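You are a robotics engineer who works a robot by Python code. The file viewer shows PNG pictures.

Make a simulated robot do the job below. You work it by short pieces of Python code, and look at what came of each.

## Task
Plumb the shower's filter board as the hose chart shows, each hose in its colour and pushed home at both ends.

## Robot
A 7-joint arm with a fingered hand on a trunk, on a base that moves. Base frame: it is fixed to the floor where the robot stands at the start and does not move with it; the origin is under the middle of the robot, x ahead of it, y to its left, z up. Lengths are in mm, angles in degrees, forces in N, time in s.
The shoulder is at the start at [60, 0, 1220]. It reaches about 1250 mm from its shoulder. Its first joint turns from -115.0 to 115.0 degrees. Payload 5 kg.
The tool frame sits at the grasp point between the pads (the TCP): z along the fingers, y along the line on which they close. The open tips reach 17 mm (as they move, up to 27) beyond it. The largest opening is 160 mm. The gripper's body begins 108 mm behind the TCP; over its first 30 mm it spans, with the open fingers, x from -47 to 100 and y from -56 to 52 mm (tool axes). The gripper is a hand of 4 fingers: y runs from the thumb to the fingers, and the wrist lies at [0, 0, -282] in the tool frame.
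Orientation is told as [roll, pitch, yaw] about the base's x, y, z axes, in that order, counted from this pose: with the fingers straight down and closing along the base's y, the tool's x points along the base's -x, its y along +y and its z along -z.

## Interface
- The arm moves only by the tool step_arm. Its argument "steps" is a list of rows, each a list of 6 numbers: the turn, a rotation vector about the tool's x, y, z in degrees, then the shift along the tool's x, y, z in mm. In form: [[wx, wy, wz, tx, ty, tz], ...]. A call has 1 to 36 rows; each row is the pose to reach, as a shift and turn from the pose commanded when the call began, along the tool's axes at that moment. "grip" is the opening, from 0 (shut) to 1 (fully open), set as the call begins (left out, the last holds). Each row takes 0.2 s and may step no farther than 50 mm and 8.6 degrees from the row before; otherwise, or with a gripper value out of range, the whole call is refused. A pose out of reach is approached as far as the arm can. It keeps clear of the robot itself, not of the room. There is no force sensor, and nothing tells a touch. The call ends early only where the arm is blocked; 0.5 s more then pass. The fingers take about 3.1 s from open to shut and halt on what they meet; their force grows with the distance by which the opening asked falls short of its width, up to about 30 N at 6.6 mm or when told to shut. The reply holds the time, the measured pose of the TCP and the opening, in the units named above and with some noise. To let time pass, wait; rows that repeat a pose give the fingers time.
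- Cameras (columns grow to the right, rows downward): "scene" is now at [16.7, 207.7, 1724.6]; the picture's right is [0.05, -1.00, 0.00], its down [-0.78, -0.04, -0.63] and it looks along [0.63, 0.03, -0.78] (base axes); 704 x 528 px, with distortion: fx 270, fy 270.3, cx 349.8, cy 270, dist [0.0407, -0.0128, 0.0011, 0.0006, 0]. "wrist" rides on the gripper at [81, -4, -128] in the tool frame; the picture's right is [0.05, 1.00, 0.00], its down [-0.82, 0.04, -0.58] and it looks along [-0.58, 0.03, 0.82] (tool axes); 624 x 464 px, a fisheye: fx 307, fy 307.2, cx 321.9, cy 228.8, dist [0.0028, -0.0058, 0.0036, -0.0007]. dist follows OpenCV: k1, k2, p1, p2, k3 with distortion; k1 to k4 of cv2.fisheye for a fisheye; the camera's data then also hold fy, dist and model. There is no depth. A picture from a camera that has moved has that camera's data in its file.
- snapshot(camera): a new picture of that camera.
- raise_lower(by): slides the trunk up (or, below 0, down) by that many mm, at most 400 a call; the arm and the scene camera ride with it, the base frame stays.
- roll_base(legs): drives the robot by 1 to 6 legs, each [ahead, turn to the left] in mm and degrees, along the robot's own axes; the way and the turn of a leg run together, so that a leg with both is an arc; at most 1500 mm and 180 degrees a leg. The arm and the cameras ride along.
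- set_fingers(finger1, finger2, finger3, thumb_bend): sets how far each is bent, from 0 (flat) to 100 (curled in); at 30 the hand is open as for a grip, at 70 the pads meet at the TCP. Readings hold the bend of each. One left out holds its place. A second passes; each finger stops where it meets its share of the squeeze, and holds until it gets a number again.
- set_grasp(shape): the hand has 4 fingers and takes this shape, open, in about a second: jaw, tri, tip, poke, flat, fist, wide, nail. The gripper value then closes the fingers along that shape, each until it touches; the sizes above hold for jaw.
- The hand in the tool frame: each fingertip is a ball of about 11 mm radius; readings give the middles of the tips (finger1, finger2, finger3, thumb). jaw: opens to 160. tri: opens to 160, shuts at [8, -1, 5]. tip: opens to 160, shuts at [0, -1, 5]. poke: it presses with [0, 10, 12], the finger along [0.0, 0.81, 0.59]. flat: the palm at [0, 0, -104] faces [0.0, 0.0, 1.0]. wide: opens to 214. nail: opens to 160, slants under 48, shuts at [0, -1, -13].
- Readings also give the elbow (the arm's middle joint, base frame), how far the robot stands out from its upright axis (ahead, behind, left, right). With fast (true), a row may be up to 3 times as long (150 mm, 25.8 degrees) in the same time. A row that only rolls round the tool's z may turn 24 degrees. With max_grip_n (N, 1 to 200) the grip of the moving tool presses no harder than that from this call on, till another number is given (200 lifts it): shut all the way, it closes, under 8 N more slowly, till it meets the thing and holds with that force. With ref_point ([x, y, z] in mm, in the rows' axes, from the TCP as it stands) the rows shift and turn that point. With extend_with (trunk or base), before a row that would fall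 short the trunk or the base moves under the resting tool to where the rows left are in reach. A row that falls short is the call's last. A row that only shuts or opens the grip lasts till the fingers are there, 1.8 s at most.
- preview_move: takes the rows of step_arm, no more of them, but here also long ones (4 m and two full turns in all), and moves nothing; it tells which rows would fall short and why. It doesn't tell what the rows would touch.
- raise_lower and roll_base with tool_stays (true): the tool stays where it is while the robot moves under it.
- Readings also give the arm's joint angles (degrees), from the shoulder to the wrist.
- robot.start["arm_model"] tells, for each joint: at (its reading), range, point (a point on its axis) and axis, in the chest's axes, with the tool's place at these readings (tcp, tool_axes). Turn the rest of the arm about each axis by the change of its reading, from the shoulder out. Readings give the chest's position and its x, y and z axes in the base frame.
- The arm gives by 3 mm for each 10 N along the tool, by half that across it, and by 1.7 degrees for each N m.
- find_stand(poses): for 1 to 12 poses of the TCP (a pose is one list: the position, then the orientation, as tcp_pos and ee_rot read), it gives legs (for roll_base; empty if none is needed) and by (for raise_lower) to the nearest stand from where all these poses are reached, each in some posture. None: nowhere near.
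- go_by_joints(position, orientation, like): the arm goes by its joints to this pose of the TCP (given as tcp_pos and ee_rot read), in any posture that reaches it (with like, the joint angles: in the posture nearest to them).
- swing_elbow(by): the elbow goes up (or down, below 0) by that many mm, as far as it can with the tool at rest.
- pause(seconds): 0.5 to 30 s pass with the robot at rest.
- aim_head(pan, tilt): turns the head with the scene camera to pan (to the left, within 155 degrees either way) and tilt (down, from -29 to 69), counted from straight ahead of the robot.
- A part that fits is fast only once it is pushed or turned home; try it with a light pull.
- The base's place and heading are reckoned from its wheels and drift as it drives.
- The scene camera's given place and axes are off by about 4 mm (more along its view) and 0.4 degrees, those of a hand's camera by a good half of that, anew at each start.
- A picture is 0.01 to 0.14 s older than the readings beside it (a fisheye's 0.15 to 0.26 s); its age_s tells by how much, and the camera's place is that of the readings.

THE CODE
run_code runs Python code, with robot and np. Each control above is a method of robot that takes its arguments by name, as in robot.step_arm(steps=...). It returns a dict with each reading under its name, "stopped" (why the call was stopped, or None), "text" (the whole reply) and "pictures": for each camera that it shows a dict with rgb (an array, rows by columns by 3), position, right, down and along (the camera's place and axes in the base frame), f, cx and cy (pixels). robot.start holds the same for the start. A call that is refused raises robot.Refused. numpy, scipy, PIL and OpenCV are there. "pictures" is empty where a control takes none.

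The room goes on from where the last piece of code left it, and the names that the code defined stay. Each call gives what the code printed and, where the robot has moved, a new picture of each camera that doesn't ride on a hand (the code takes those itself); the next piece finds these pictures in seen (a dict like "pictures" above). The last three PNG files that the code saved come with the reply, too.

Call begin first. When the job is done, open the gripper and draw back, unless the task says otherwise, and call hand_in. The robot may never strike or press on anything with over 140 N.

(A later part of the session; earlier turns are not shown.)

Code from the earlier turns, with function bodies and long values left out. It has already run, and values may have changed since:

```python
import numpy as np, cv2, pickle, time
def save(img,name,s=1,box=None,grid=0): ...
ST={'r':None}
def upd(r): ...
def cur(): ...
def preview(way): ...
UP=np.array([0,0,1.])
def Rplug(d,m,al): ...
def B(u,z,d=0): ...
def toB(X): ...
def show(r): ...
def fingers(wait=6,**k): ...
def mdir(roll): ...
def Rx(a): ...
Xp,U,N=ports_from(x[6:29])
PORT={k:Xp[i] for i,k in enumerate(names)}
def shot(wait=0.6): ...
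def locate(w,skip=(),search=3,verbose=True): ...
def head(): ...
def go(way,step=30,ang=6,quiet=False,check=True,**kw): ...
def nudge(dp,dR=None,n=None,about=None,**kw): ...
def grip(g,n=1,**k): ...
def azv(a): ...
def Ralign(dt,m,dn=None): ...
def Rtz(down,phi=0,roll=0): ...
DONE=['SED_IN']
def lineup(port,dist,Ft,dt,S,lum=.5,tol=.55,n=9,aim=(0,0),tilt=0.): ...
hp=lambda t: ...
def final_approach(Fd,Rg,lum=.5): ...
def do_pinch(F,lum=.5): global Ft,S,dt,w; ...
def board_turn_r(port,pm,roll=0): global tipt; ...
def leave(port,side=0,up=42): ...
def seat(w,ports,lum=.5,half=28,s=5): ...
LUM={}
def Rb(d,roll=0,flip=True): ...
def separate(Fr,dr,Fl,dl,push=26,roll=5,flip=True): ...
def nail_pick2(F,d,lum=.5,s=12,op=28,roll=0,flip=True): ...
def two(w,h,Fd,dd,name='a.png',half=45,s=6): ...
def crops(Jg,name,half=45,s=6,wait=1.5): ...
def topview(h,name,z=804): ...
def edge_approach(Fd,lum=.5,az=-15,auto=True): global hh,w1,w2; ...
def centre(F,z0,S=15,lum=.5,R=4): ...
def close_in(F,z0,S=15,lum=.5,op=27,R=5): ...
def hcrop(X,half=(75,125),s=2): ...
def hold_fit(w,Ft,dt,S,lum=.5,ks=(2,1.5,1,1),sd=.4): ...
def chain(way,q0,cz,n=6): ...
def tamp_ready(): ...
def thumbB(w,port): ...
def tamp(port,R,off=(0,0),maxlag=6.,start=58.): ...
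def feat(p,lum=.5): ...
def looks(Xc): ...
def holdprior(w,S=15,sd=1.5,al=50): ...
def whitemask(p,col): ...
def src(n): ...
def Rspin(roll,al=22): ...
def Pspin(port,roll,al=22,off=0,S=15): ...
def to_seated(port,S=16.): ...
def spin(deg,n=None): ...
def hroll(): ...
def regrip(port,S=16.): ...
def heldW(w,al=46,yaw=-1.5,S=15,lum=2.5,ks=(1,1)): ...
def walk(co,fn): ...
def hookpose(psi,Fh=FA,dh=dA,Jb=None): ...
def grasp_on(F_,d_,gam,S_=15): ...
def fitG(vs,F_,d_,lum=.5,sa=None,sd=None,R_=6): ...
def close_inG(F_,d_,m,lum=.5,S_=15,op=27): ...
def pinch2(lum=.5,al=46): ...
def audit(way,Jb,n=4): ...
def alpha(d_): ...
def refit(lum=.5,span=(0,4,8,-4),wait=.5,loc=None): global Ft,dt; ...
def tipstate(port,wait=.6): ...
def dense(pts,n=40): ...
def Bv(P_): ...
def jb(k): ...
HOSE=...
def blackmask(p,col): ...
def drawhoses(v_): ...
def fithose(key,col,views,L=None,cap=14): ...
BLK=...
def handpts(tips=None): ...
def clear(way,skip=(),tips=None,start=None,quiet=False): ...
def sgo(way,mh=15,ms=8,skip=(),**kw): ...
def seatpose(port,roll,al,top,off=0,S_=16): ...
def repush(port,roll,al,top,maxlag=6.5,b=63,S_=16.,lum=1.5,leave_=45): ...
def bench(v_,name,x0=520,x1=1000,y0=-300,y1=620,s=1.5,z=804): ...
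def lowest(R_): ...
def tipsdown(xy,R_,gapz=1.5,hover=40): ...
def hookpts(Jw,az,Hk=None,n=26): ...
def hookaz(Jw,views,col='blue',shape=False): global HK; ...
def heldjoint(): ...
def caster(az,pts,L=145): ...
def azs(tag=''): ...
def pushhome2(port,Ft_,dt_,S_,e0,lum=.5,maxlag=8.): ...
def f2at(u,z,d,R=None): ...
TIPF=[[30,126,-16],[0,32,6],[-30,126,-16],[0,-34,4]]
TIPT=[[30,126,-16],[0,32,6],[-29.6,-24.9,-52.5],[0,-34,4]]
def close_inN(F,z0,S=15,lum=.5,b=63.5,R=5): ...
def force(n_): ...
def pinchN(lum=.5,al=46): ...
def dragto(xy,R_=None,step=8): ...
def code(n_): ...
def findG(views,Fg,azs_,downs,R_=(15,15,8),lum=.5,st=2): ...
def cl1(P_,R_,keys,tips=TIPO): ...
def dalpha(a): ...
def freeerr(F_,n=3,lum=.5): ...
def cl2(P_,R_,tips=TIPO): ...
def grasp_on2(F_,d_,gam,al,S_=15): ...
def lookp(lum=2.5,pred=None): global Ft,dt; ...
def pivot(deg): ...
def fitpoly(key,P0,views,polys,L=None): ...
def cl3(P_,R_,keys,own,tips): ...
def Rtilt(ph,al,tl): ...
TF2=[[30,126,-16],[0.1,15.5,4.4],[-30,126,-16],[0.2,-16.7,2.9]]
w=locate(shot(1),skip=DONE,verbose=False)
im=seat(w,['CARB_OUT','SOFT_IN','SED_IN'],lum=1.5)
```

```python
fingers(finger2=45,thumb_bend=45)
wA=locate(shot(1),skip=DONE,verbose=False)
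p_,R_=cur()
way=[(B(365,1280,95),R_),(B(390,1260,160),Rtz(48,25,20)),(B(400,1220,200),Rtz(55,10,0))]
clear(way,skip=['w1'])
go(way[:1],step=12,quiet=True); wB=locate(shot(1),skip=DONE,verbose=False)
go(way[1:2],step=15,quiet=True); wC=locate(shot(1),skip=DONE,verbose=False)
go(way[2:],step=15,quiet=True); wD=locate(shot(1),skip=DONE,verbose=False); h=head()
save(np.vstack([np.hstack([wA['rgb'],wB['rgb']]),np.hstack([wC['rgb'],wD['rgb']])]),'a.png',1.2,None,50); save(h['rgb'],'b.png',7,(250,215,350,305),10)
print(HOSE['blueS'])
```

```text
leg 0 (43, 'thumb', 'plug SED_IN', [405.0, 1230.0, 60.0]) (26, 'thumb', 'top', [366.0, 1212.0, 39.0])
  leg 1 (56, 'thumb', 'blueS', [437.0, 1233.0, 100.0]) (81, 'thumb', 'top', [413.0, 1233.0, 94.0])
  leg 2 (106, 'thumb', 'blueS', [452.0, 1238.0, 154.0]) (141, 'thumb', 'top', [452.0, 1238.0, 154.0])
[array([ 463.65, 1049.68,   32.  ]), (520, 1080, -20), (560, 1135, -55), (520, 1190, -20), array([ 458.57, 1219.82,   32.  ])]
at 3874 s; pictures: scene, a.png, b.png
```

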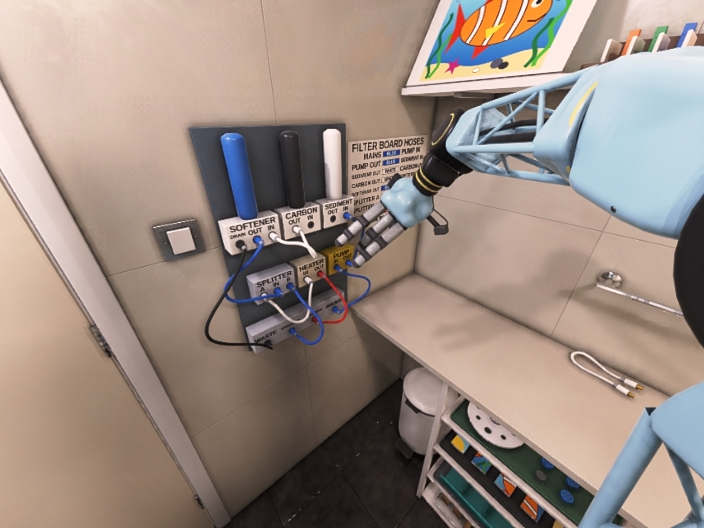

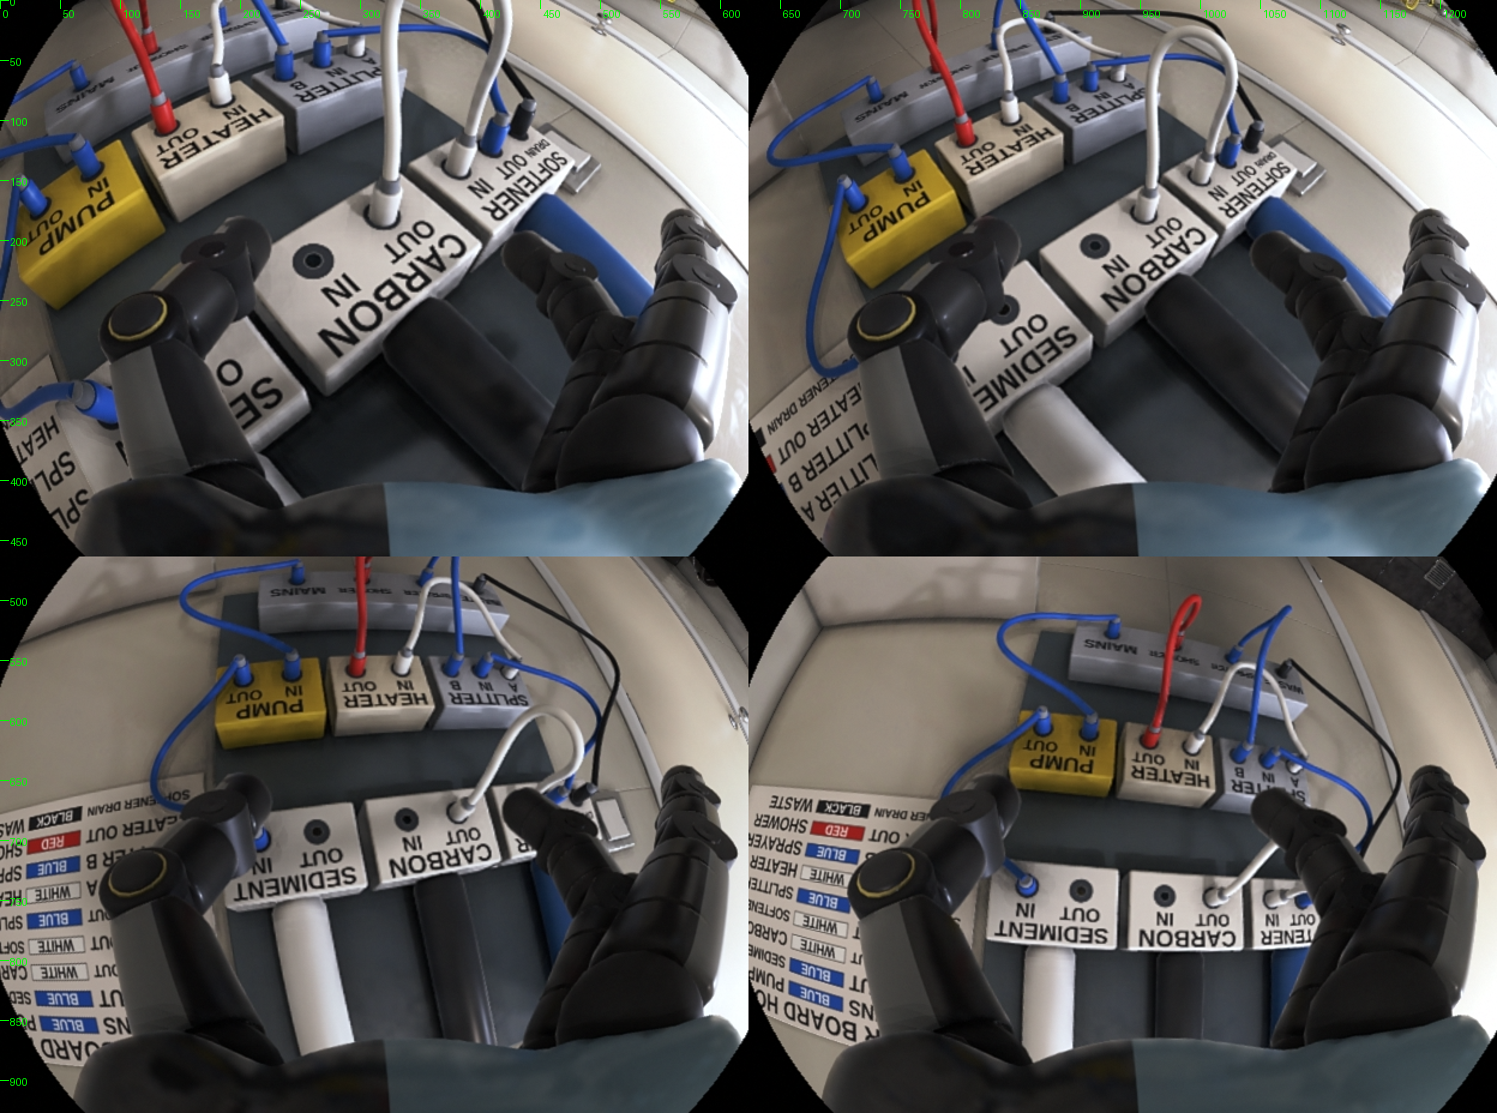

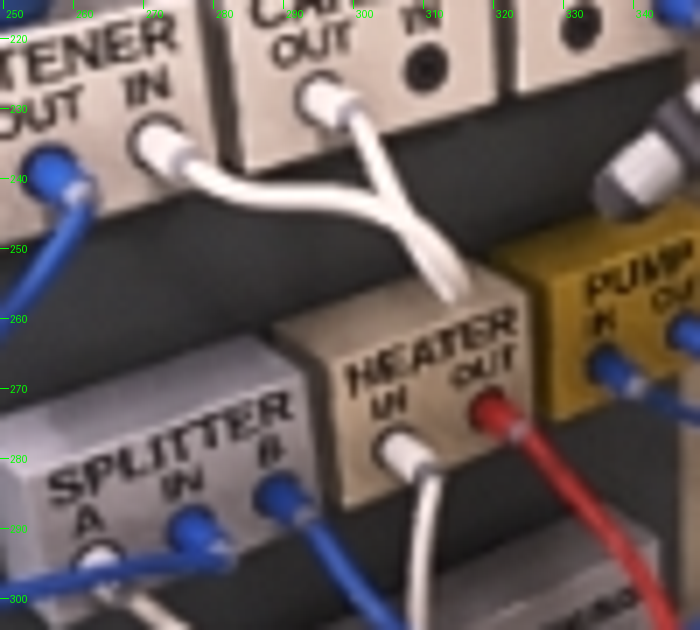

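```python
fitpoly('w1',[[209,1220,32],[210,1222,62],[216,1226,100],[230,1225,140],[255,1218,150],[273,1215,115],[278,1217,70],[279,1220,32]],[wB,wC,h],
 [[(386,128),(395,105),(402,70),(392,40),(365,27),(345,38),(336,70),(336,110),(333,155)],
  [(458,195),(475,182),(483,160),(475,138),(455,126),(435,129),(415,143),(403,170),(390,204)],
  [(276,239),(285,242.5),(296,242.5),(305,245),(311,250),(314.5,256),(312,255),(307,248),(302,238),(298,231)]])
fitpoly('blueS',[[463.6,1049.7,32],[490,1075,32],[518,1110,32],[530,1150,32],[515,1190,32],[488,1210,32],[458.6,1219.8,32]],[wA,wB,wC],
 [[(24,152),(10,190),(2,240),(-8,300),(-5,335),(5,343),(30,328),(65,325)],
  [(79,152),(66,180),(57,220),(50,260),(51,295),(62,310),(82,310),(120,285)],
  [(198,89),(170,115),(143,150),(130,180),(134,200),(150,208),(185,220),(210,230)]])
save(np.vstack([np.hstack([drawhoses(wA),drawhoses(wB)]),np.hstack([drawhoses(wC),drawhoses(wD)])]),'a.png',1.1)
bench(h,'b.png',x0=650,x1=1000,y0=-350,y1=100,s=2.5)
```

```text
[[209.0, 1220.0, 32.0], [201.0, 1222.0, 58.0], [219.0, 1227.0, 93.0], [235.0, 1223.0, 127.0], [247.0, 1204.0, 138.0], [255.0, 1183.0, 117.0], [265.0, 1192.0, 77.0], [279.0, 1220.0, 32.0]] len 262 res 1.85
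[[464.0, 1050.0, 32.0], [523.0, 1055.0, -24.0], [559.0, 1098.0, -35.0], [551.0, 1161.0, -17.0], [513.0, 1186.0, -2.0], [497.0, 1199.0, 20.0], [459.0, 1220.0, 32.0]] len 337 res 2.07
at 3874 s; pictures: a.png, b.png
```

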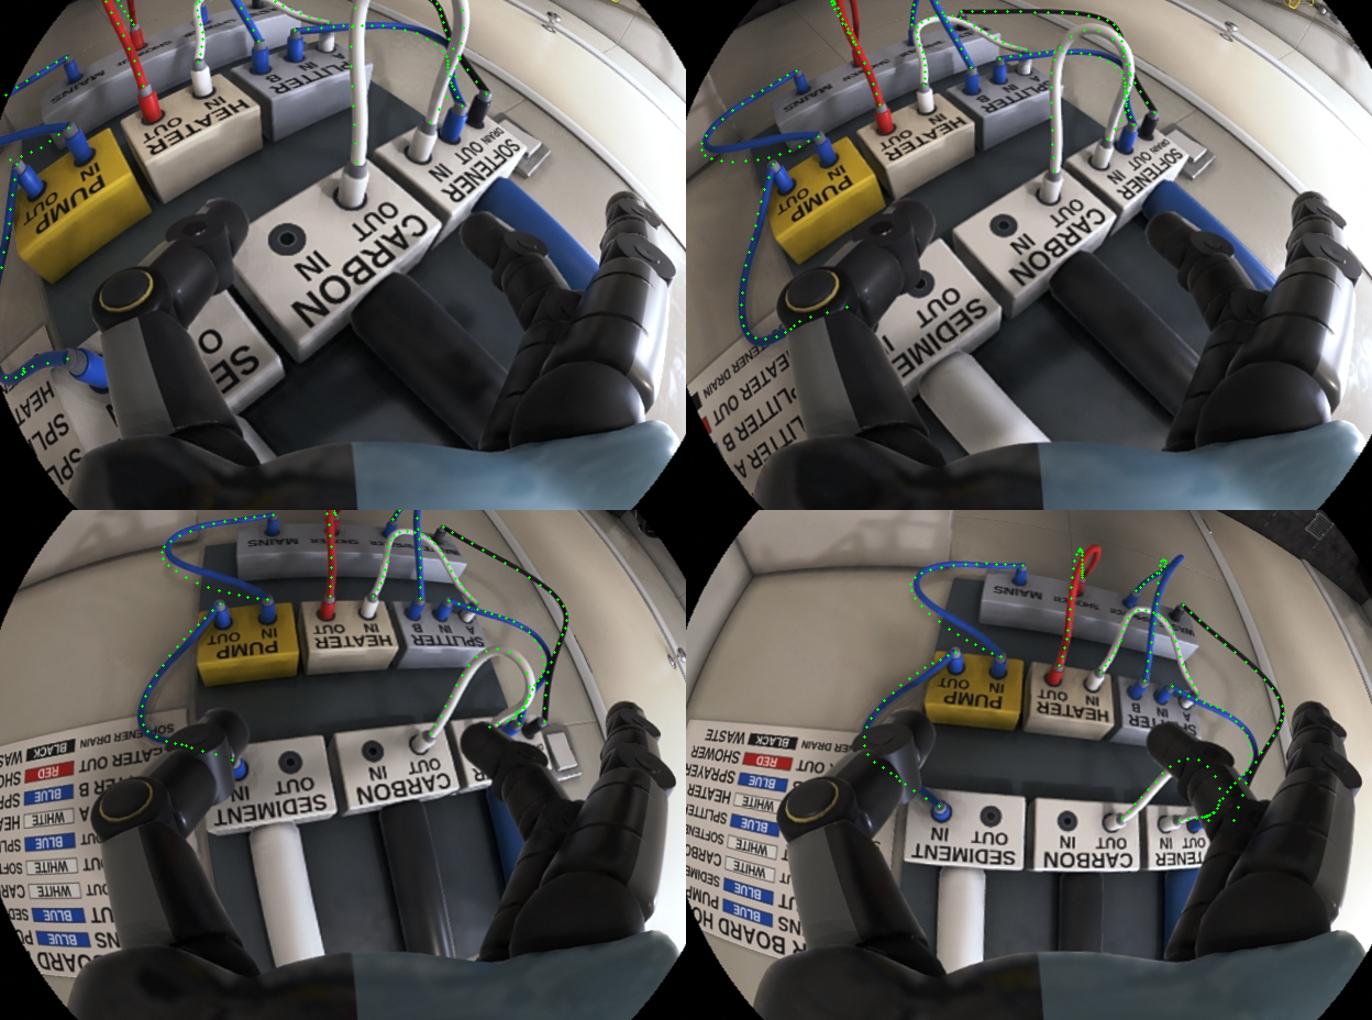

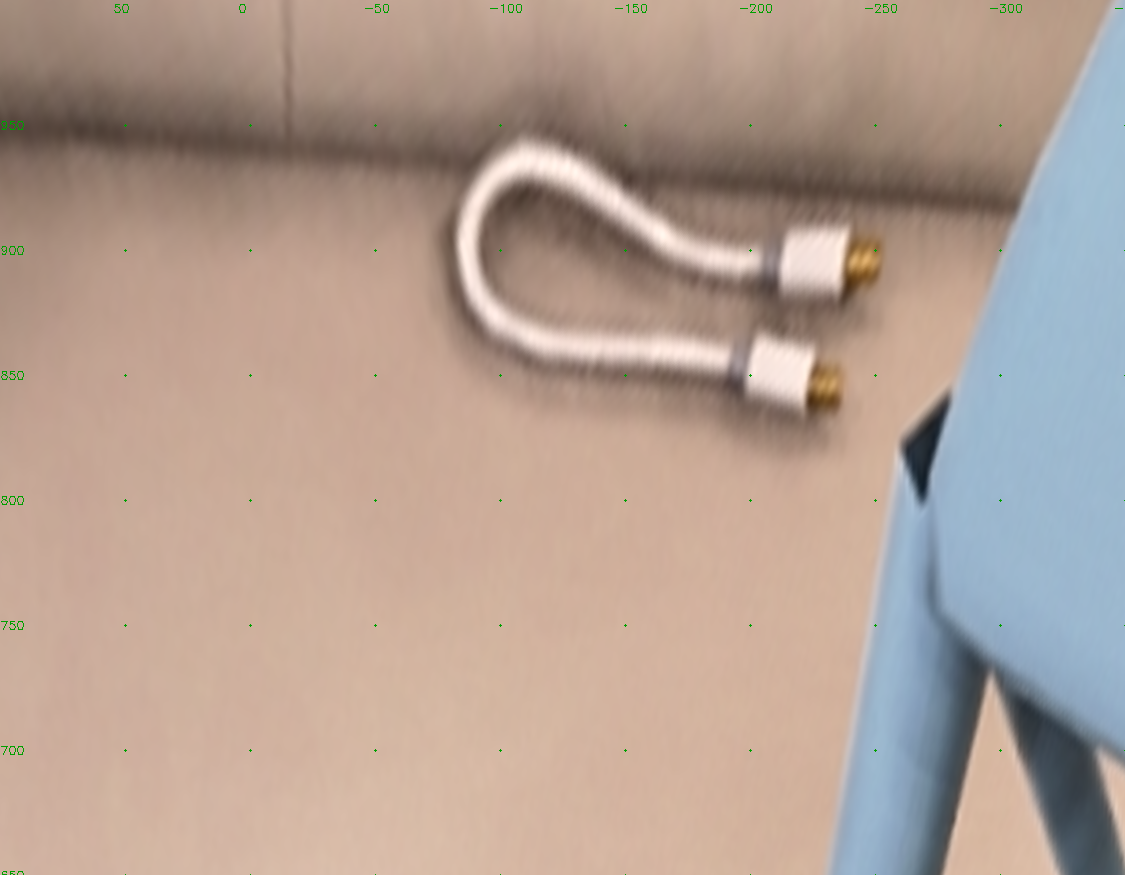

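```python
print(TIPT,TF2,TIPF)
TT=[[30,126,-16],[0.1,15.5,4.4],list(TIPT[2]),[0.2,-16.7,2.9]]
def da0(a): a=np.radians(a); return np.array([-np.sin(a),0,np.cos(a)])
def cl4(P_,R_,tips,extra={}):
    nm,Pt,rr=handpts(tips); X=toB(P_+Pt@R_.T); out=[]
    H={'w1':(dense(HOSE['w1'],60),4),'blueS':(dense(HOSE['blueS'],60),4)}
    for k in ('CARB_OUT','SED_IN'): H[k]=(np.array([toB(PORT[k])+[0,0,t_] for t_ in (5,12,19,26)]),8)
    H.update(extra); best=[]
    for k,(C,r0) in H.items():
        D_=np.linalg.norm(X[:,None]-C[None],axis=2).min(1)-rr-r0; j=D_.argmin(); best.append((round(D_[j]),nm[j],k))
    for k,b in BLK.items():
        lo,hi=np.array(b[0::2]),np.array(b[1::2]); D_=np.linalg.norm(np.maximum(np.maximum(lo-X,X-hi),0),axis=1)-rr
        for nn in set(nm):
            idx=[i for i in range(len(nm)) if nm[i]==nn]; best.append((round(D_[idx].min()),nn,k))
    best.sort(); return best[:4]
own={'SED_OUT':{'own':(np.array([[329+max(0,t_-60)*.25,1220,t_] for t_ in range(5,140,7)]),6)},'CARB_IN':{'own':(np.array([[409-max(0,t_-60)*.25,1220,t_] for t_ in range(5,140,7)]),6)}}
for port in ('SED_OUT','CARB_IN'):
  for al,tips,nm_ in ((66,TF2,'flat'),(55,TT,'tuck')):
    print(port,al,nm_)
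    for r_ in (-90,-60,-45,-35,-25,-15,0,15,25,35,45,60,75,90):
        R_=Ralign(da0(al),mdir(r_)); tp=np.array([0,-.5,4.])+29.5*da0(al)
        print('  ',r_,cl4(PORT[port]+N*14-R_@tp,R_,tips,own[port]))
```

```text
[[30, 126, -16], [0, 32, 6], [-29.6, -24.9, -52.5], [0, -34, 4]] [[30, 126, -16], [0.1, 15.5, 4.4], [-30, 126, -16], [0.2, -16.7, 2.9]] [[30, 126, -16], [0, 32, 6], [-30, 126, -16], [0, -34, 4]]
SED_OUT 66 flat
   -90 [(-48, 'palm', 'w1'), (-12, 'f3', 'mid'), (-7, 'palm', 'CARB_OUT'), (3, 'f2', 'top')]
   -60 [(-6, 'f2', 'own'), (-4, 'f3', 'CARB_OUT'), (0, 'f3', 'w1'), (3, 'f2', 'top')]
   -45 [(-14, 'f2', 'own'), (-4, 'f3', 'CARB_OUT'), (0, 'f3', 'top'), (3, 'f2', 'top')]
   -35 [(-10, 'f2', 'own'), (-6, 'f3', 'CARB_OUT'), (-6, 'f3', 'top'), (3, 'f2', 'top')]
   -25 [(-12, 'f3', 'top'), (-9, 'f3', 'CARB_OUT'), (3, 'f2', 'own'), (3, 'f2', 'top')]
   -15 [(-12, 'f3', 'top'), (-11, 'f3', 'CARB_OUT'), (1, 'f1', 'w1'), (3, 'f2', 'top')]
   0 [(-12, 'f3', 'top'), (-1, 'f3', 'cartK'), (1, 'f1', 'w1'), (3, 'f2', 'top')]
   15 [(-10, 'f3', 'cartK'), (-5, 'thumb', 'SED_IN'), (-2, 'f3', 'top'), (1, 'thumb', 'blueS')]
   25 [(-11, 'thumb', 'SED_IN'), (-10, 'f3', 'cartK'), (-6, 'thumb', 'blueS'), (3, 'f2', 'top')]
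   35 [(-15, 'thumb', 'SED_IN'), (-12, 'thumb', 'blueS'), (-10, 'f3', 'cartK'), (3, 'f2', 'top')]
   45 [(-14, 'thumb', 'SED_IN'), (-13, 'thumb', 'blueS'), (0, 'f3', 'cartK'), (3, 'f2', 'top')]
   60 [(-6, 'thumb', 'blueS'), (-3, 'thumb', 'SED_IN'), (3, 'f2', 'top'), (3, 'f3', 'cartW')]
   75 [(-8, 'f3', 'cartW'), (3, 'f2', 'top'), (3, 'thumb', 'top'), (5, 'thumb', 'blueS')]
   90 [(-10, 'f3', 'cartW'), (3, 'f2', 'top'), (3, 'thumb', 'top'), (17, 'f3', 'top')]
SED_OUT 55 tuck
   -90 [(-54, 'palm', 'w1'), (-2, 'palm', 'own'), (3, 'f2', 'top'), (3, 'f3', 'top')]
   -60 [(-14, 'f3', 'own'), (3, 'f2', 'top'), (3, 'f3', 'top'), (3, 'thumb', 'top')]
   -45 [(-14, 'f2', 'own'), (3, 'f2', 'top'), (3, 'f3', 'top'), (3, 'thumb', 'top')]
   -35 [(-11, 'f2', 'own'), (3, 'f2', 'top'), (3, 'f3', 'top'), (3, 'thumb', 'top')]
   -25 [(0, 'f2', 'own'), (3, 'f2', 'top'), (3, 'f3', 'top'), (3, 'thumb', 'top')]
   -15 [(3, 'f2', 'top'), (3, 'f3', 'top'), (3, 'thumb', 'top'), (6, 'f1', 'own')]
   0 [(-4, 'f1', 'w1'), (1, 'thumb', 'SED_IN'), (3, 'f2', 'top'), (3, 'f3', 'top')]
   15 [(-6, 'thumb', 'SED_IN'), (-2, 'thumb', 'blueS'), (3, 'f2', 'top'), (3, 'f3', 'top')]
   25 [(-11, 'thumb', 'SED_IN'), (-8, 'thumb', 'blueS'), (3, 'f2', 'top'), (3, 'f3', 'top')]
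   35 [(-12, 'thumb', 'SED_IN'), (-12, 'thumb', 'blueS'), (3, 'f2', 'top'), (3, 'f3', 'top')]
   45 [(-9, 'thumb', 'blueS'), (-8, 'thumb', 'SED_IN'), (3, 'f2', 'top'), (3, 'f3', 'top')]
   60 [(-1, 'f3', 'SED_IN'), (2, 'thumb', 'blueS'), (3, 'f2', 'top'), (3, 'f3', 'top')]
   75 [(-11, 'f3', 'SED_IN'), (-9, 'f3', 'blueS'), (3, 'f2', 'top'), (3, 'f3', 'top')]
   90 [(-16, 'f3', 'SED_IN'), (-2, 'f3', 'blueS'), (3, 'f2', 'top'), (3, 'f3', 'top')]
CARB_IN 66 flat
   -90 [(-37, 'palm', 'w1'), (-12, 'f3', 'mid'), (3, 'f2', 'top'), (3, 'thumb', 'top')]
   -60 [(-9, 'f3', 'w1'), (3, 'f2', 'top'), (3, 'thumb', 'top'), (5, 'f2', 'CARB_OUT')]
   -45 [(-7, 'f2', 'CARB_OUT'), (-4, 'f2', 'w1'), (0, 'f3', 'top'), (3, 'f2', 'top')]
   -35 [(-14, 'f2', 'CARB_OUT'), (-8, 'f2', 'w1'), (-6, 'f3', 'top'), (3, 'f2', 'top')]
   -25 [(-16, 'f2', 'CARB_OUT'), (-12, 'f3', 'top'), (-9, 'f2', 'w1'), (3, 'f2', 'top')]
   -15 [(-12, 'f3', 'top'), (-8, 'f2', 'CARB_OUT'), (-3, 'f2', 'w1'), (3, 'f2', 'top')]
   0 [(-12, 'f3', 'top'), (-11, 'f1', 'w1'), (0, 'f2', 'CARB_OUT'), (3, 'f2', 'top')]
   15 [(-2, 'f3', 'top'), (3, 'f2', 'top'), (3, 'thumb', 'top'), (10, 'f2', 'CARB_OUT')]
   25 [(3, 'f2', 'top'), (3, 'thumb', 'top'), (8, 'f3', 'cartK'), (12, 'thumb', 'own')]
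   35 [(1, 'thumb', 'own'), (3, 'f2', 'top'), (3, 'f3', 'cartK'), (3, 'thumb', 'top')]
   45 [(-7, 'thumb', 'own'), (-3, 'f3', 'cartK'), (3, 'f2', 'top'), (3, 'thumb', 'top')]
   60 [(-16, 'thumb', 'own'), (-10, 'f3', 'cartK'), (3, 'f2', 'top'), (3, 'thumb', 'top')]
   75 [(-10, 'f3', 'cartK'), (1, 'thumb', 'own'), (3, 'f2', 'top'), (3, 'palm', 'blueS')]
   90 [(-9, 'palm', 'blueS'), (-7, 'palm', 'SED_IN'), (3, 'f2', 'top'), (3, 'thumb', 'top')]
CARB_IN 55 tuck
   -90 [(-34, 'palm', 'w1'), (-16, 'f3', 'CARB_OUT'), (3, 'f2', 'top'), (3, 'f3', 'top')]
   -60 [(-7, 'f3', 'CARB_OUT'), (-2, 'f1', 'w1'), (3, 'f2', 'top'), (3, 'f3', 'top')]
   -45 [(-7, 'f2', 'w1'), (-4, 'f2', 'CARB_OUT'), (3, 'f2', 'top'), (3, 'f3', 'top')]
   -35 [(-12, 'f2', 'w1'), (-11, 'f2', 'CARB_OUT'), (3, 'f2', 'top'), (3, 'f3', 'top')]
   -25 [(-14, 'f2', 'CARB_OUT'), (-12, 'f2', 'w1'), (3, 'f2', 'top'), (3, 'f3', 'top')]
   -15 [(-9, 'f2', 'CARB_OUT'), (-6, 'f2', 'w1'), (3, 'f2', 'top'), (3, 'f3', 'top')]
   0 [(-13, 'f1', 'w1'), (-1, 'f2', 'CARB_OUT'), (3, 'f2', 'top'), (3, 'f3', 'top')]
   15 [(3, 'f2', 'top'), (3, 'f3', 'top'), (3, 'thumb', 'top'), (9, 'f2', 'CARB_OUT')]
   25 [(3, 'f2', 'top'), (3, 'f3', 'top'), (3, 'thumb', 'top'), (9, 'thumb', 'own')]
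   35 [(0, 'thumb', 'own'), (3, 'f2', 'top'), (3, 'f3', 'top'), (3, 'thumb', 'top')]
   45 [(-7, 'thumb', 'own'), (3, 'f2', 'top'), (3, 'f3', 'top'), (3, 'thumb', 'top')]
   60 [(-14, 'thumb', 'own'), (3, 'f2', 'top'), (3, 'f3', 'top'), (3, 'thumb', 'top')]
   75 [(-3, 'f3', 'own'), (3, 'f2', 'top'), (3, 'f3', 'top'), (3, 'thumb', 'top')]
   90 [(-3, 'palm', 'own'), (3, 'f2', 'top'), (3, 'f3', 'top'), (3, 'thumb', 'top')]
at 3874 s; pictures: none, as the robot has not moved
```

```python
sgo([(B(450,1190,260),Rtz(65,-15,0))],step=20)
upd(robot.set_grasp(shape='tip')); grip(0,3,max_grip_n=10); upd(robot.pause(seconds=1.5)); fingers(finger1=0,finger3=0); fingers(finger1=0,finger3=0); show(ST['r'])
SWIVEL[0]=False
e_=azv(-4)
for al in (58,62,68):
    for rr in (-6,-9):
        Rd=Rplug(e_,UP,al)@Rx(rr); print(al,rr,lowest(Rd).round(1))
Rd=Rplug(e_,UP,58)@Rx(-7); Rm=Rplug(azv(45),UP,58)
way=[(B(490,1120,330),Rm),(np.array([700,100,960.]),Rd),(np.array([780,-100,900.]),Rd)]
print(preview(way+[(np.array([897,-122,817.]),Rd)]))
```

```text
fingers 125.6 [1.0, 72.0, 7.0, 70.0] [[29.9, 124.1, -13.8], [-0.9, 6.4, 6.6], [-29.9, 118.6, -8.6], [-0.3, -11.7, 4.0]]
58 -6 [ -4.2 -15.5  22.6 -15.3]
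58 -9 [  1.2 -15.2  27.8 -15.7]
62 -6 [ -1.5 -15.8  21.5 -15.5]
62 -9 [  4.1 -15.4  26.9 -16. ]
68 -6 [  2.6 -16.1  19.6 -15.7]
68 -9 [  8.4 -15.8  25.3 -16.2]
every row is in reach
fingertips at the last pose, as now bent (base frame): [[864.0, -1.0, 826.0], [900.0, -119.0, 814.0], [918.0, -10.0, 853.0], [898.0, -137.0, 814.0]]
at 3890 s; pictures: scene
```

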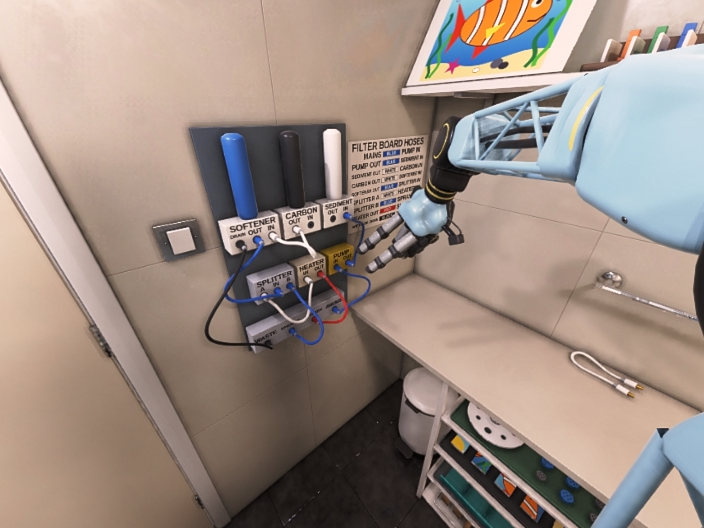

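```python
go(way,quiet=True)
w=shot(1); bench(w,'a.png',x0=750,x1=1000,y0=-320,y1=30,s=3); save(w['rgb'],'b.png',1.3); print(ST['r']['joint angles'],ST['r']['elbow'])
```

```text
!! short None 32.1 0.1
clock: 3898.0
tcp_pos: [766.9, -72.7, 910.7]
ee_rot: [7.0, -31.9, -4.1]
opening: 125.6
shape: fingers
bend: [1.0, 72.0, 0.0, 70.0]
fingertips: [[29.9, 124.1, -13.8], [-0.9, 6.4, 6.6], [-29.9, 125.4, -16.1], [-0.3, -11.7, 4.0]]
joint angles: [27.4, 13.7, -12.2, 120.4, 16.8, 14.1, -96.1]
elbow: [254.5, -121.1, 1433.3]
out of reach, approached as far as the arm can: row 22 (row 22: the arm would meet
t 3898.0 pos [766.9 -72.7 910.7] rot [  7.  -31.9  -4.1] open 125.6 q [ 27.4  13.7 -12.2 120.4  16.8  14.1 -96.1] elbow [ 254.5 -121.1 1433.3] chestz 958.9 stop None
Traceback (most recent call last):
  File "code451", line 1, in <module>
    go(way,quiet=True)
    ~~^^^^^^^^^^^^^^^^
Short: fell short
at 3898 s; pictures: scene
```

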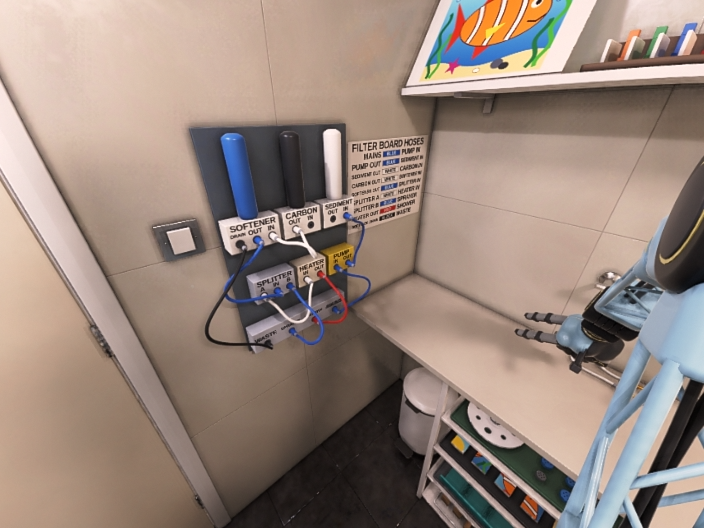

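```python
print(ST['r']['text'][-700:]); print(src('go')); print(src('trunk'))
w=shot(1); bench(w,'a.png',x0=750,x1=1000,y0=-320,y1=30,s=3); save(w['rgb'],'b.png',1.3)
```

```text
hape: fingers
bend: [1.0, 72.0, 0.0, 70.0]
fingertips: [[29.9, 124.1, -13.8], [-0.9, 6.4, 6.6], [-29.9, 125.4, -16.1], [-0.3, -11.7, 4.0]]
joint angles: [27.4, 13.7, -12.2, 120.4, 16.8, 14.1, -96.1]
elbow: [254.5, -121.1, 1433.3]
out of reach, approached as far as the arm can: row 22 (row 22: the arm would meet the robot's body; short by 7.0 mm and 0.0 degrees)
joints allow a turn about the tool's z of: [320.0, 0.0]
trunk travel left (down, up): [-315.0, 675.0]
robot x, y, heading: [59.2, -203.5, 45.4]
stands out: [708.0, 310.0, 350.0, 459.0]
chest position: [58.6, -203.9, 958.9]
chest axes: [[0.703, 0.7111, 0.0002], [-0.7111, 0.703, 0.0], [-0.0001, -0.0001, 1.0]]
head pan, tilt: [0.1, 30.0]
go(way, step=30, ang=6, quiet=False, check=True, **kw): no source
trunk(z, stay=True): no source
at 3899 s; pictures: scene, a.png, b.png
```

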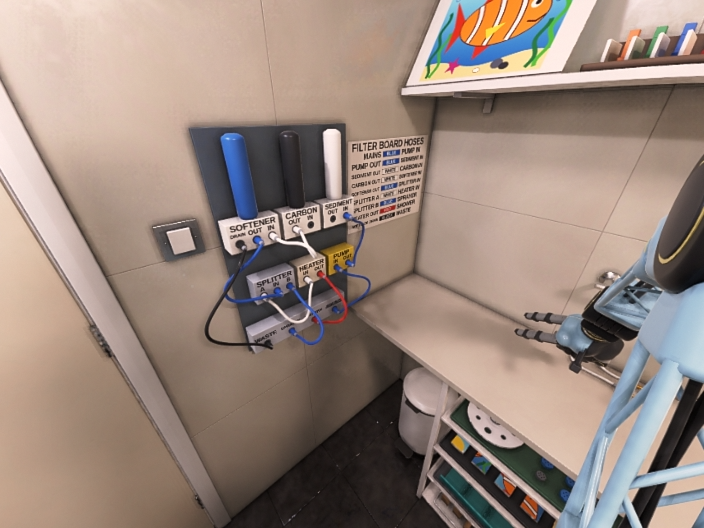

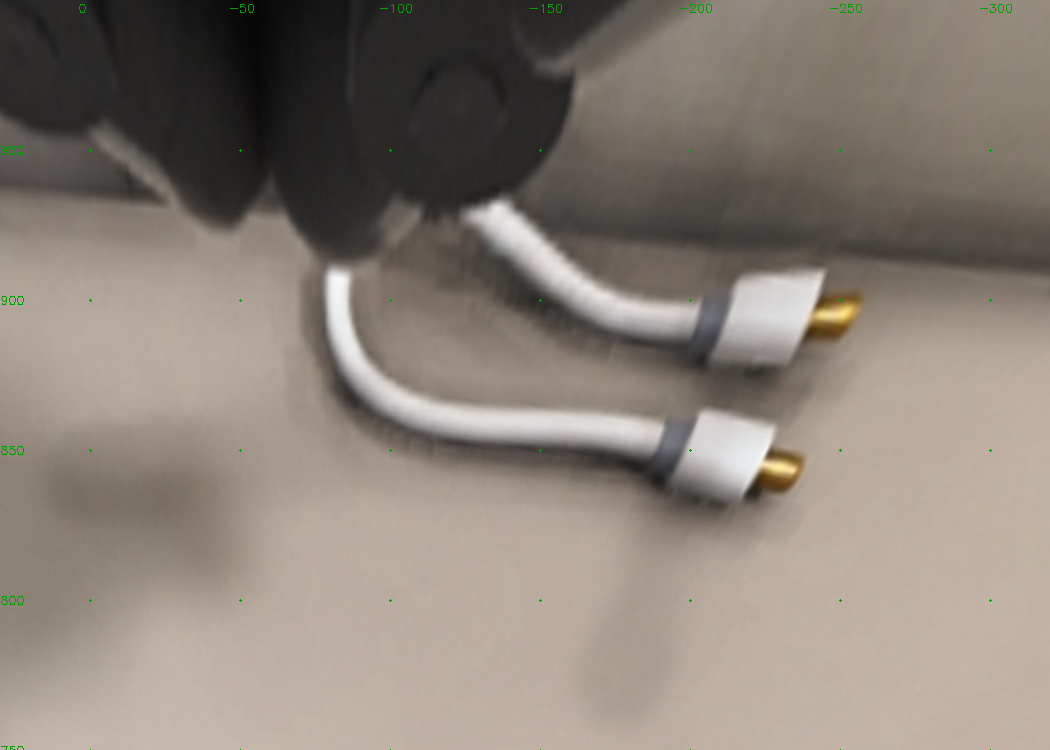

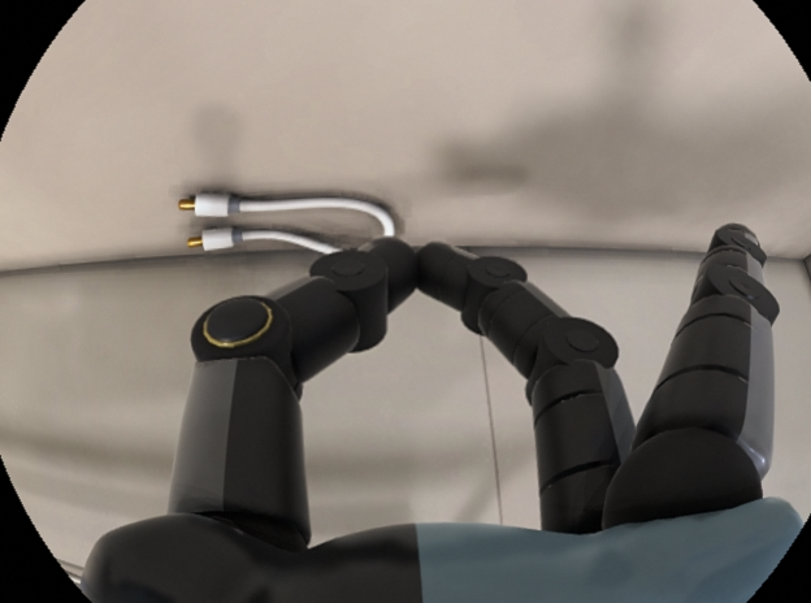

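```python
print(ST['r']['text'][-1500:])
for az_,al in ((-4,58),(5,58),(-15,58),(-4,63)):
    R_=Rplug(azv(az_),UP,al)@Rx(-7)
    print(az_,al,preview([(np.array([850,-70,880.]),R_),(np.array([892,-114,850.]),R_),(np.array([892,-114,817.]),R_),(np.array([820,-60,817.]),R_),(np.array([760,60,817.]),R_)]))
```

```text
clock: 3899.0
tcp_pos: [767.2, -72.2, 910.7]
ee_rot: [7.0, -31.9, -4.1]
opening: 125.6
shape: fingers
bend: [1.0, 72.0, 0.0, 70.0]
fingertips: [[29.9, 124.1, -13.8], [-0.9, 6.4, 6.6], [-29.9, 125.4, -16.1], [-0.3, -11.7, 4.0]]
joint angles: [27.2, 13.7, -12.4, 120.3, 16.5, 14.1, -95.9]
elbow: [254.5, -121.1, 1433.3]
trunk travel left (down, up): [-315.0, 675.0]
robot x, y, heading: [59.2, -203.5, 45.4]
stands out: [708.0, 310.0, 350.0, 458.0]
chest position: [58.7, -203.8, 958.9]
chest axes: [[0.7031, 0.7111, -0.0001], [-0.7111, 0.7031, 0.0], [0.0001, 0.0, 1.0]]
head pan, tilt: [0.1, 30.0]
-4 58 every row is in reach
fingertips at the last pose, as now bent (base frame): [[728.0, 185.0, 824.0], [764.0, 67.0, 812.0], [778.0, 183.0, 858.0], [762.0, 49.0, 811.0]]
5 58 every row is in reach
fingertips at the last pose, as now bent (base frame): [[709.0, 178.0, 824.0], [763.0, 68.0, 812.0], [759.0, 184.0, 858.0], [764.0, 50.0, 811.0]]
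-15 58 every row is in reach
fingertips at the last pose, as now bent (base frame): [[753.0, 189.0, 824.0], [765.0, 67.0, 812.0], [801.0, 178.0, 858.0], [760.0, 49.0, 811.0]]
-4 63 every row is in reach
fingertips at the last pose, as now bent (base frame): [[729.0, 185.0, 828.0], [763.0, 67.0, 811.0], [782.0, 183.0, 857.0], [762.0, 49.0, 811.0]]
at 3899 s; pictures: scene
```

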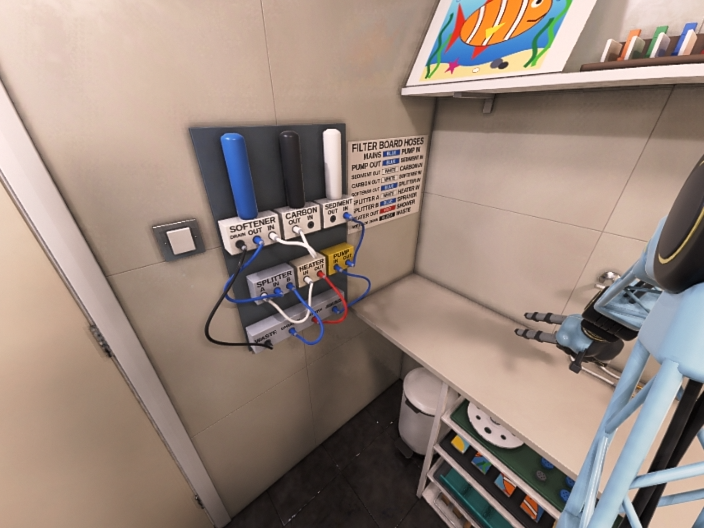

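```python
go([(np.array([850,-70,880.]),Rd)],step=12,quiet=True)
pD,w=tipsdown((893,-117),Rd,gapz=1.5,hover=30); print(pD,w['tcp'],ST['r']['joint angles'])
save(w['rgb'],'b.png',1.3); bench(w,'a.png',x0=750,x1=1000,y0=-320,y1=30,s=3)
print(np.round(w['tcp']+w['tips']@w['R'].T,1))
```

```text
[ 889.68 -114.78  816.92] [ 889.84 -113.38  846.77] [27.3, 30.4, -20.5, 105.5, 47.8, 18.1, -127.1]
[[ 857.9   10.7  855.3]
 [ 894.2 -106.5  842.3]
 [ 907.3    8.2  889. ]
 [ 892.2 -124.7  842.4]]
at 3904 s; pictures: scene, b.png, a.png
```

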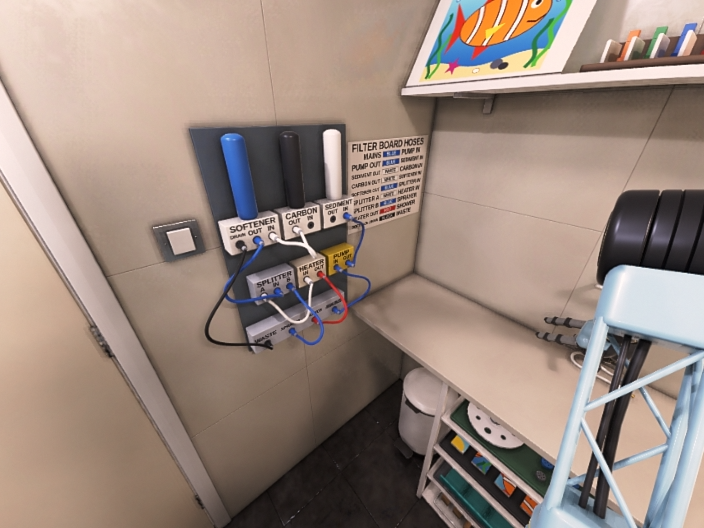

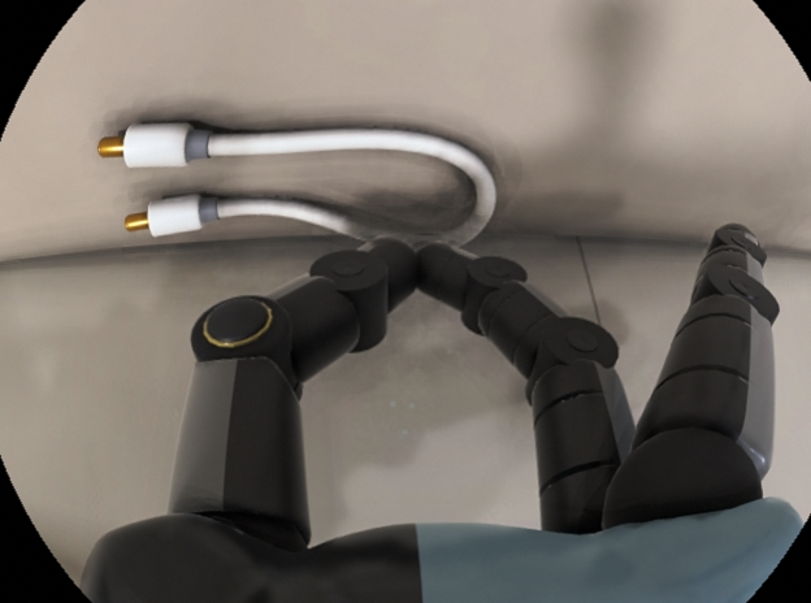

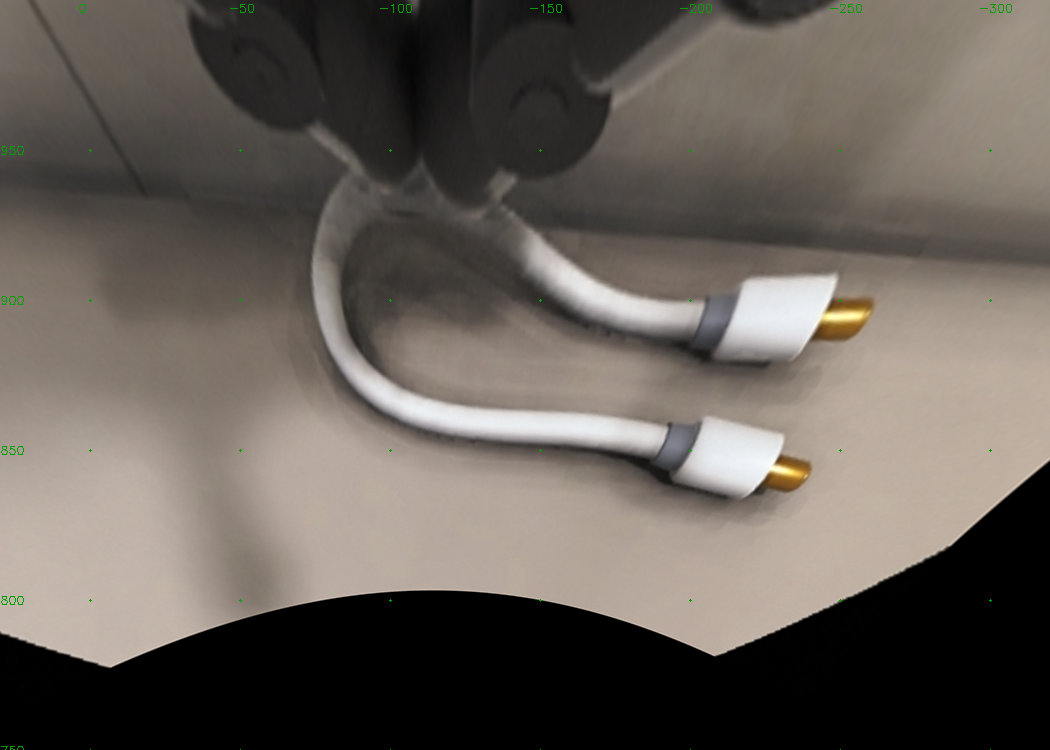

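```python
pD=pD+[0,0,-1]
go([(pD,Rd)],step=6,quiet=True); w=shot(); print('tip bottoms',(w['tcp'][2]+lowest(w['R'])).round(1)); ims=[w['rgb']]
ims+=[dragto(q)['rgb'] for q in ((860,-100),(820,-70))]
save(np.hstack(ims),'b.png'); w=shot(); bench(w,'a.png',x0=700,x1=1000,y0=-320,y1=80,s=2.5)
```

```text
tip bottoms [816.5 805.1 850.8 806. ]
(860, -100) tip bottoms [816.8 804.9 850.7 804.6]
(820, -70) tip bottoms [816.2 804.8 850.3 805.1]
at 3911 s; pictures: scene, b.png, a.png
```

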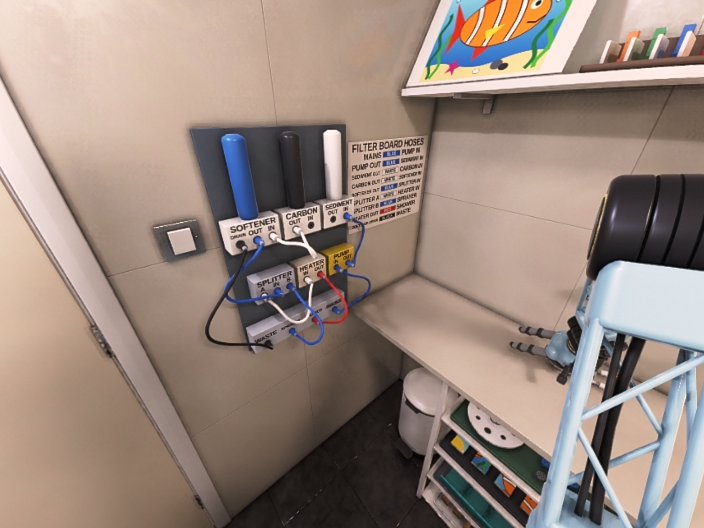

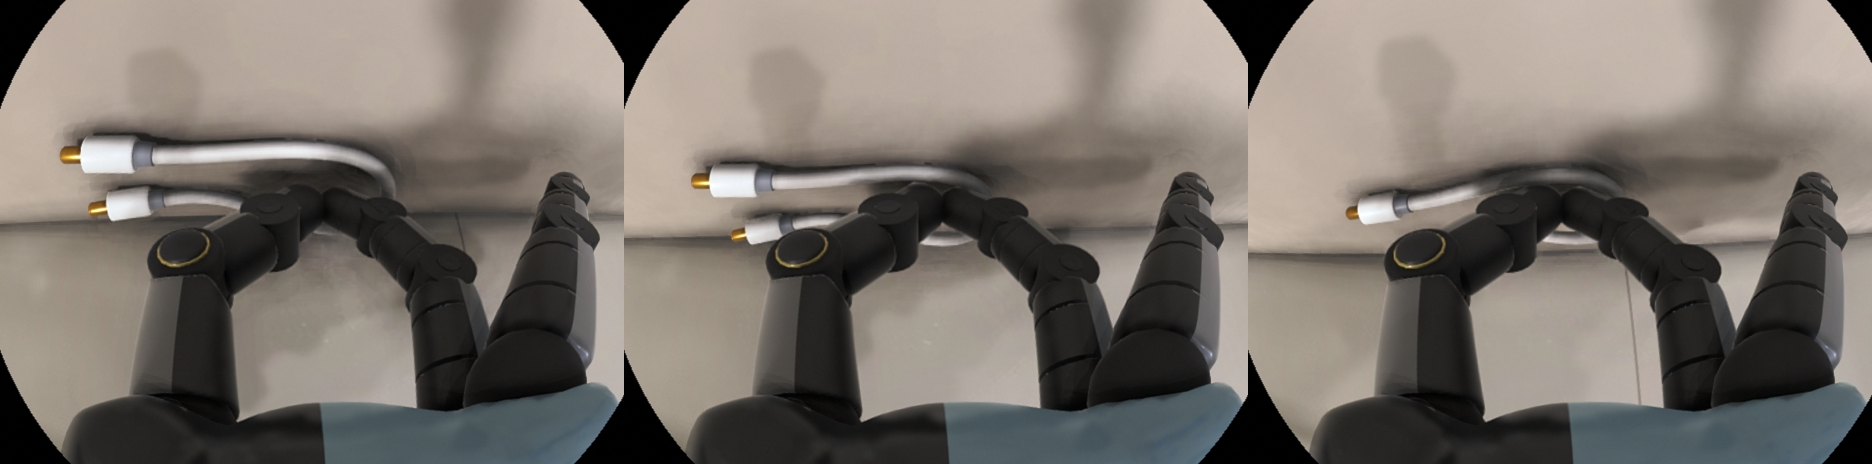

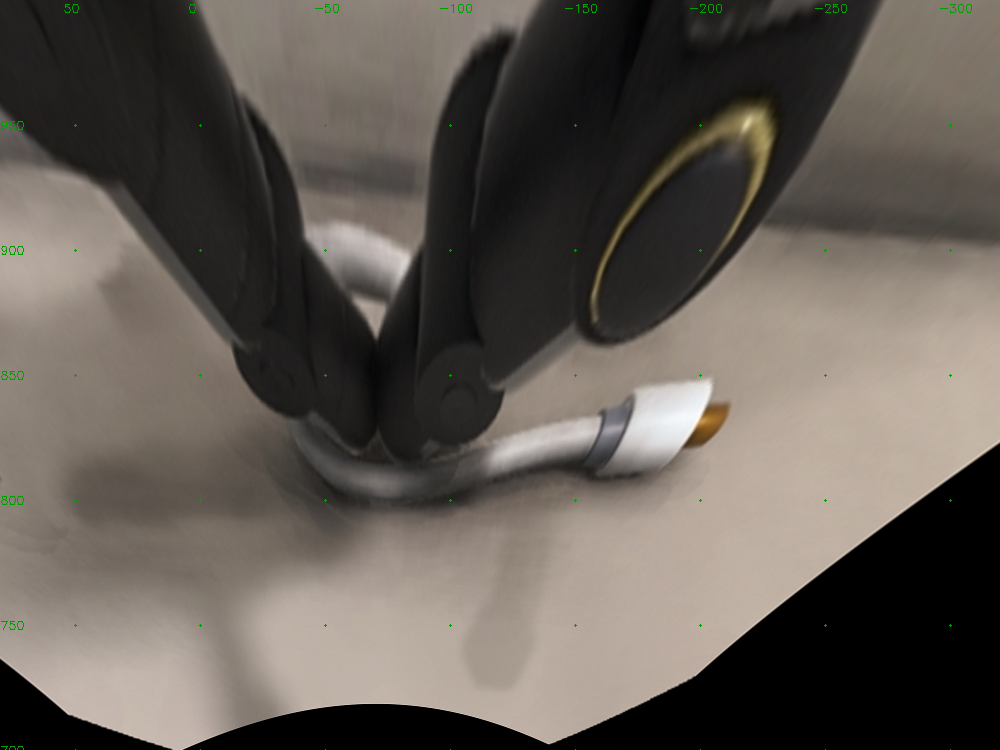

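```python
print(ST['r']['tcp_pos'],cur()[0])
pD=pD+[0,0,4]
ims=[dragto(q)['rgb'] for q in ((795,-30),(770,40),(750,130),(745,230))]
save(np.vstack([np.hstack(ims[:2]),np.hstack(ims[2:])]),'b.png')
```

```text
[817.6, -66.6, 819.0] [817.6 -66.6 819. ]
(795, -30) tip bottoms [816.7 806.2 850.5 805.3]
(770, 40) tip bottoms [817.9 805.9 851.4 805.8]
(750, 130) tip bottoms [818.  807.3 851.2 806. ]
(745, 230) tip bottoms [816.7 807.3 850.4 805.7]
at 3924 s; pictures: scene, b.png
```

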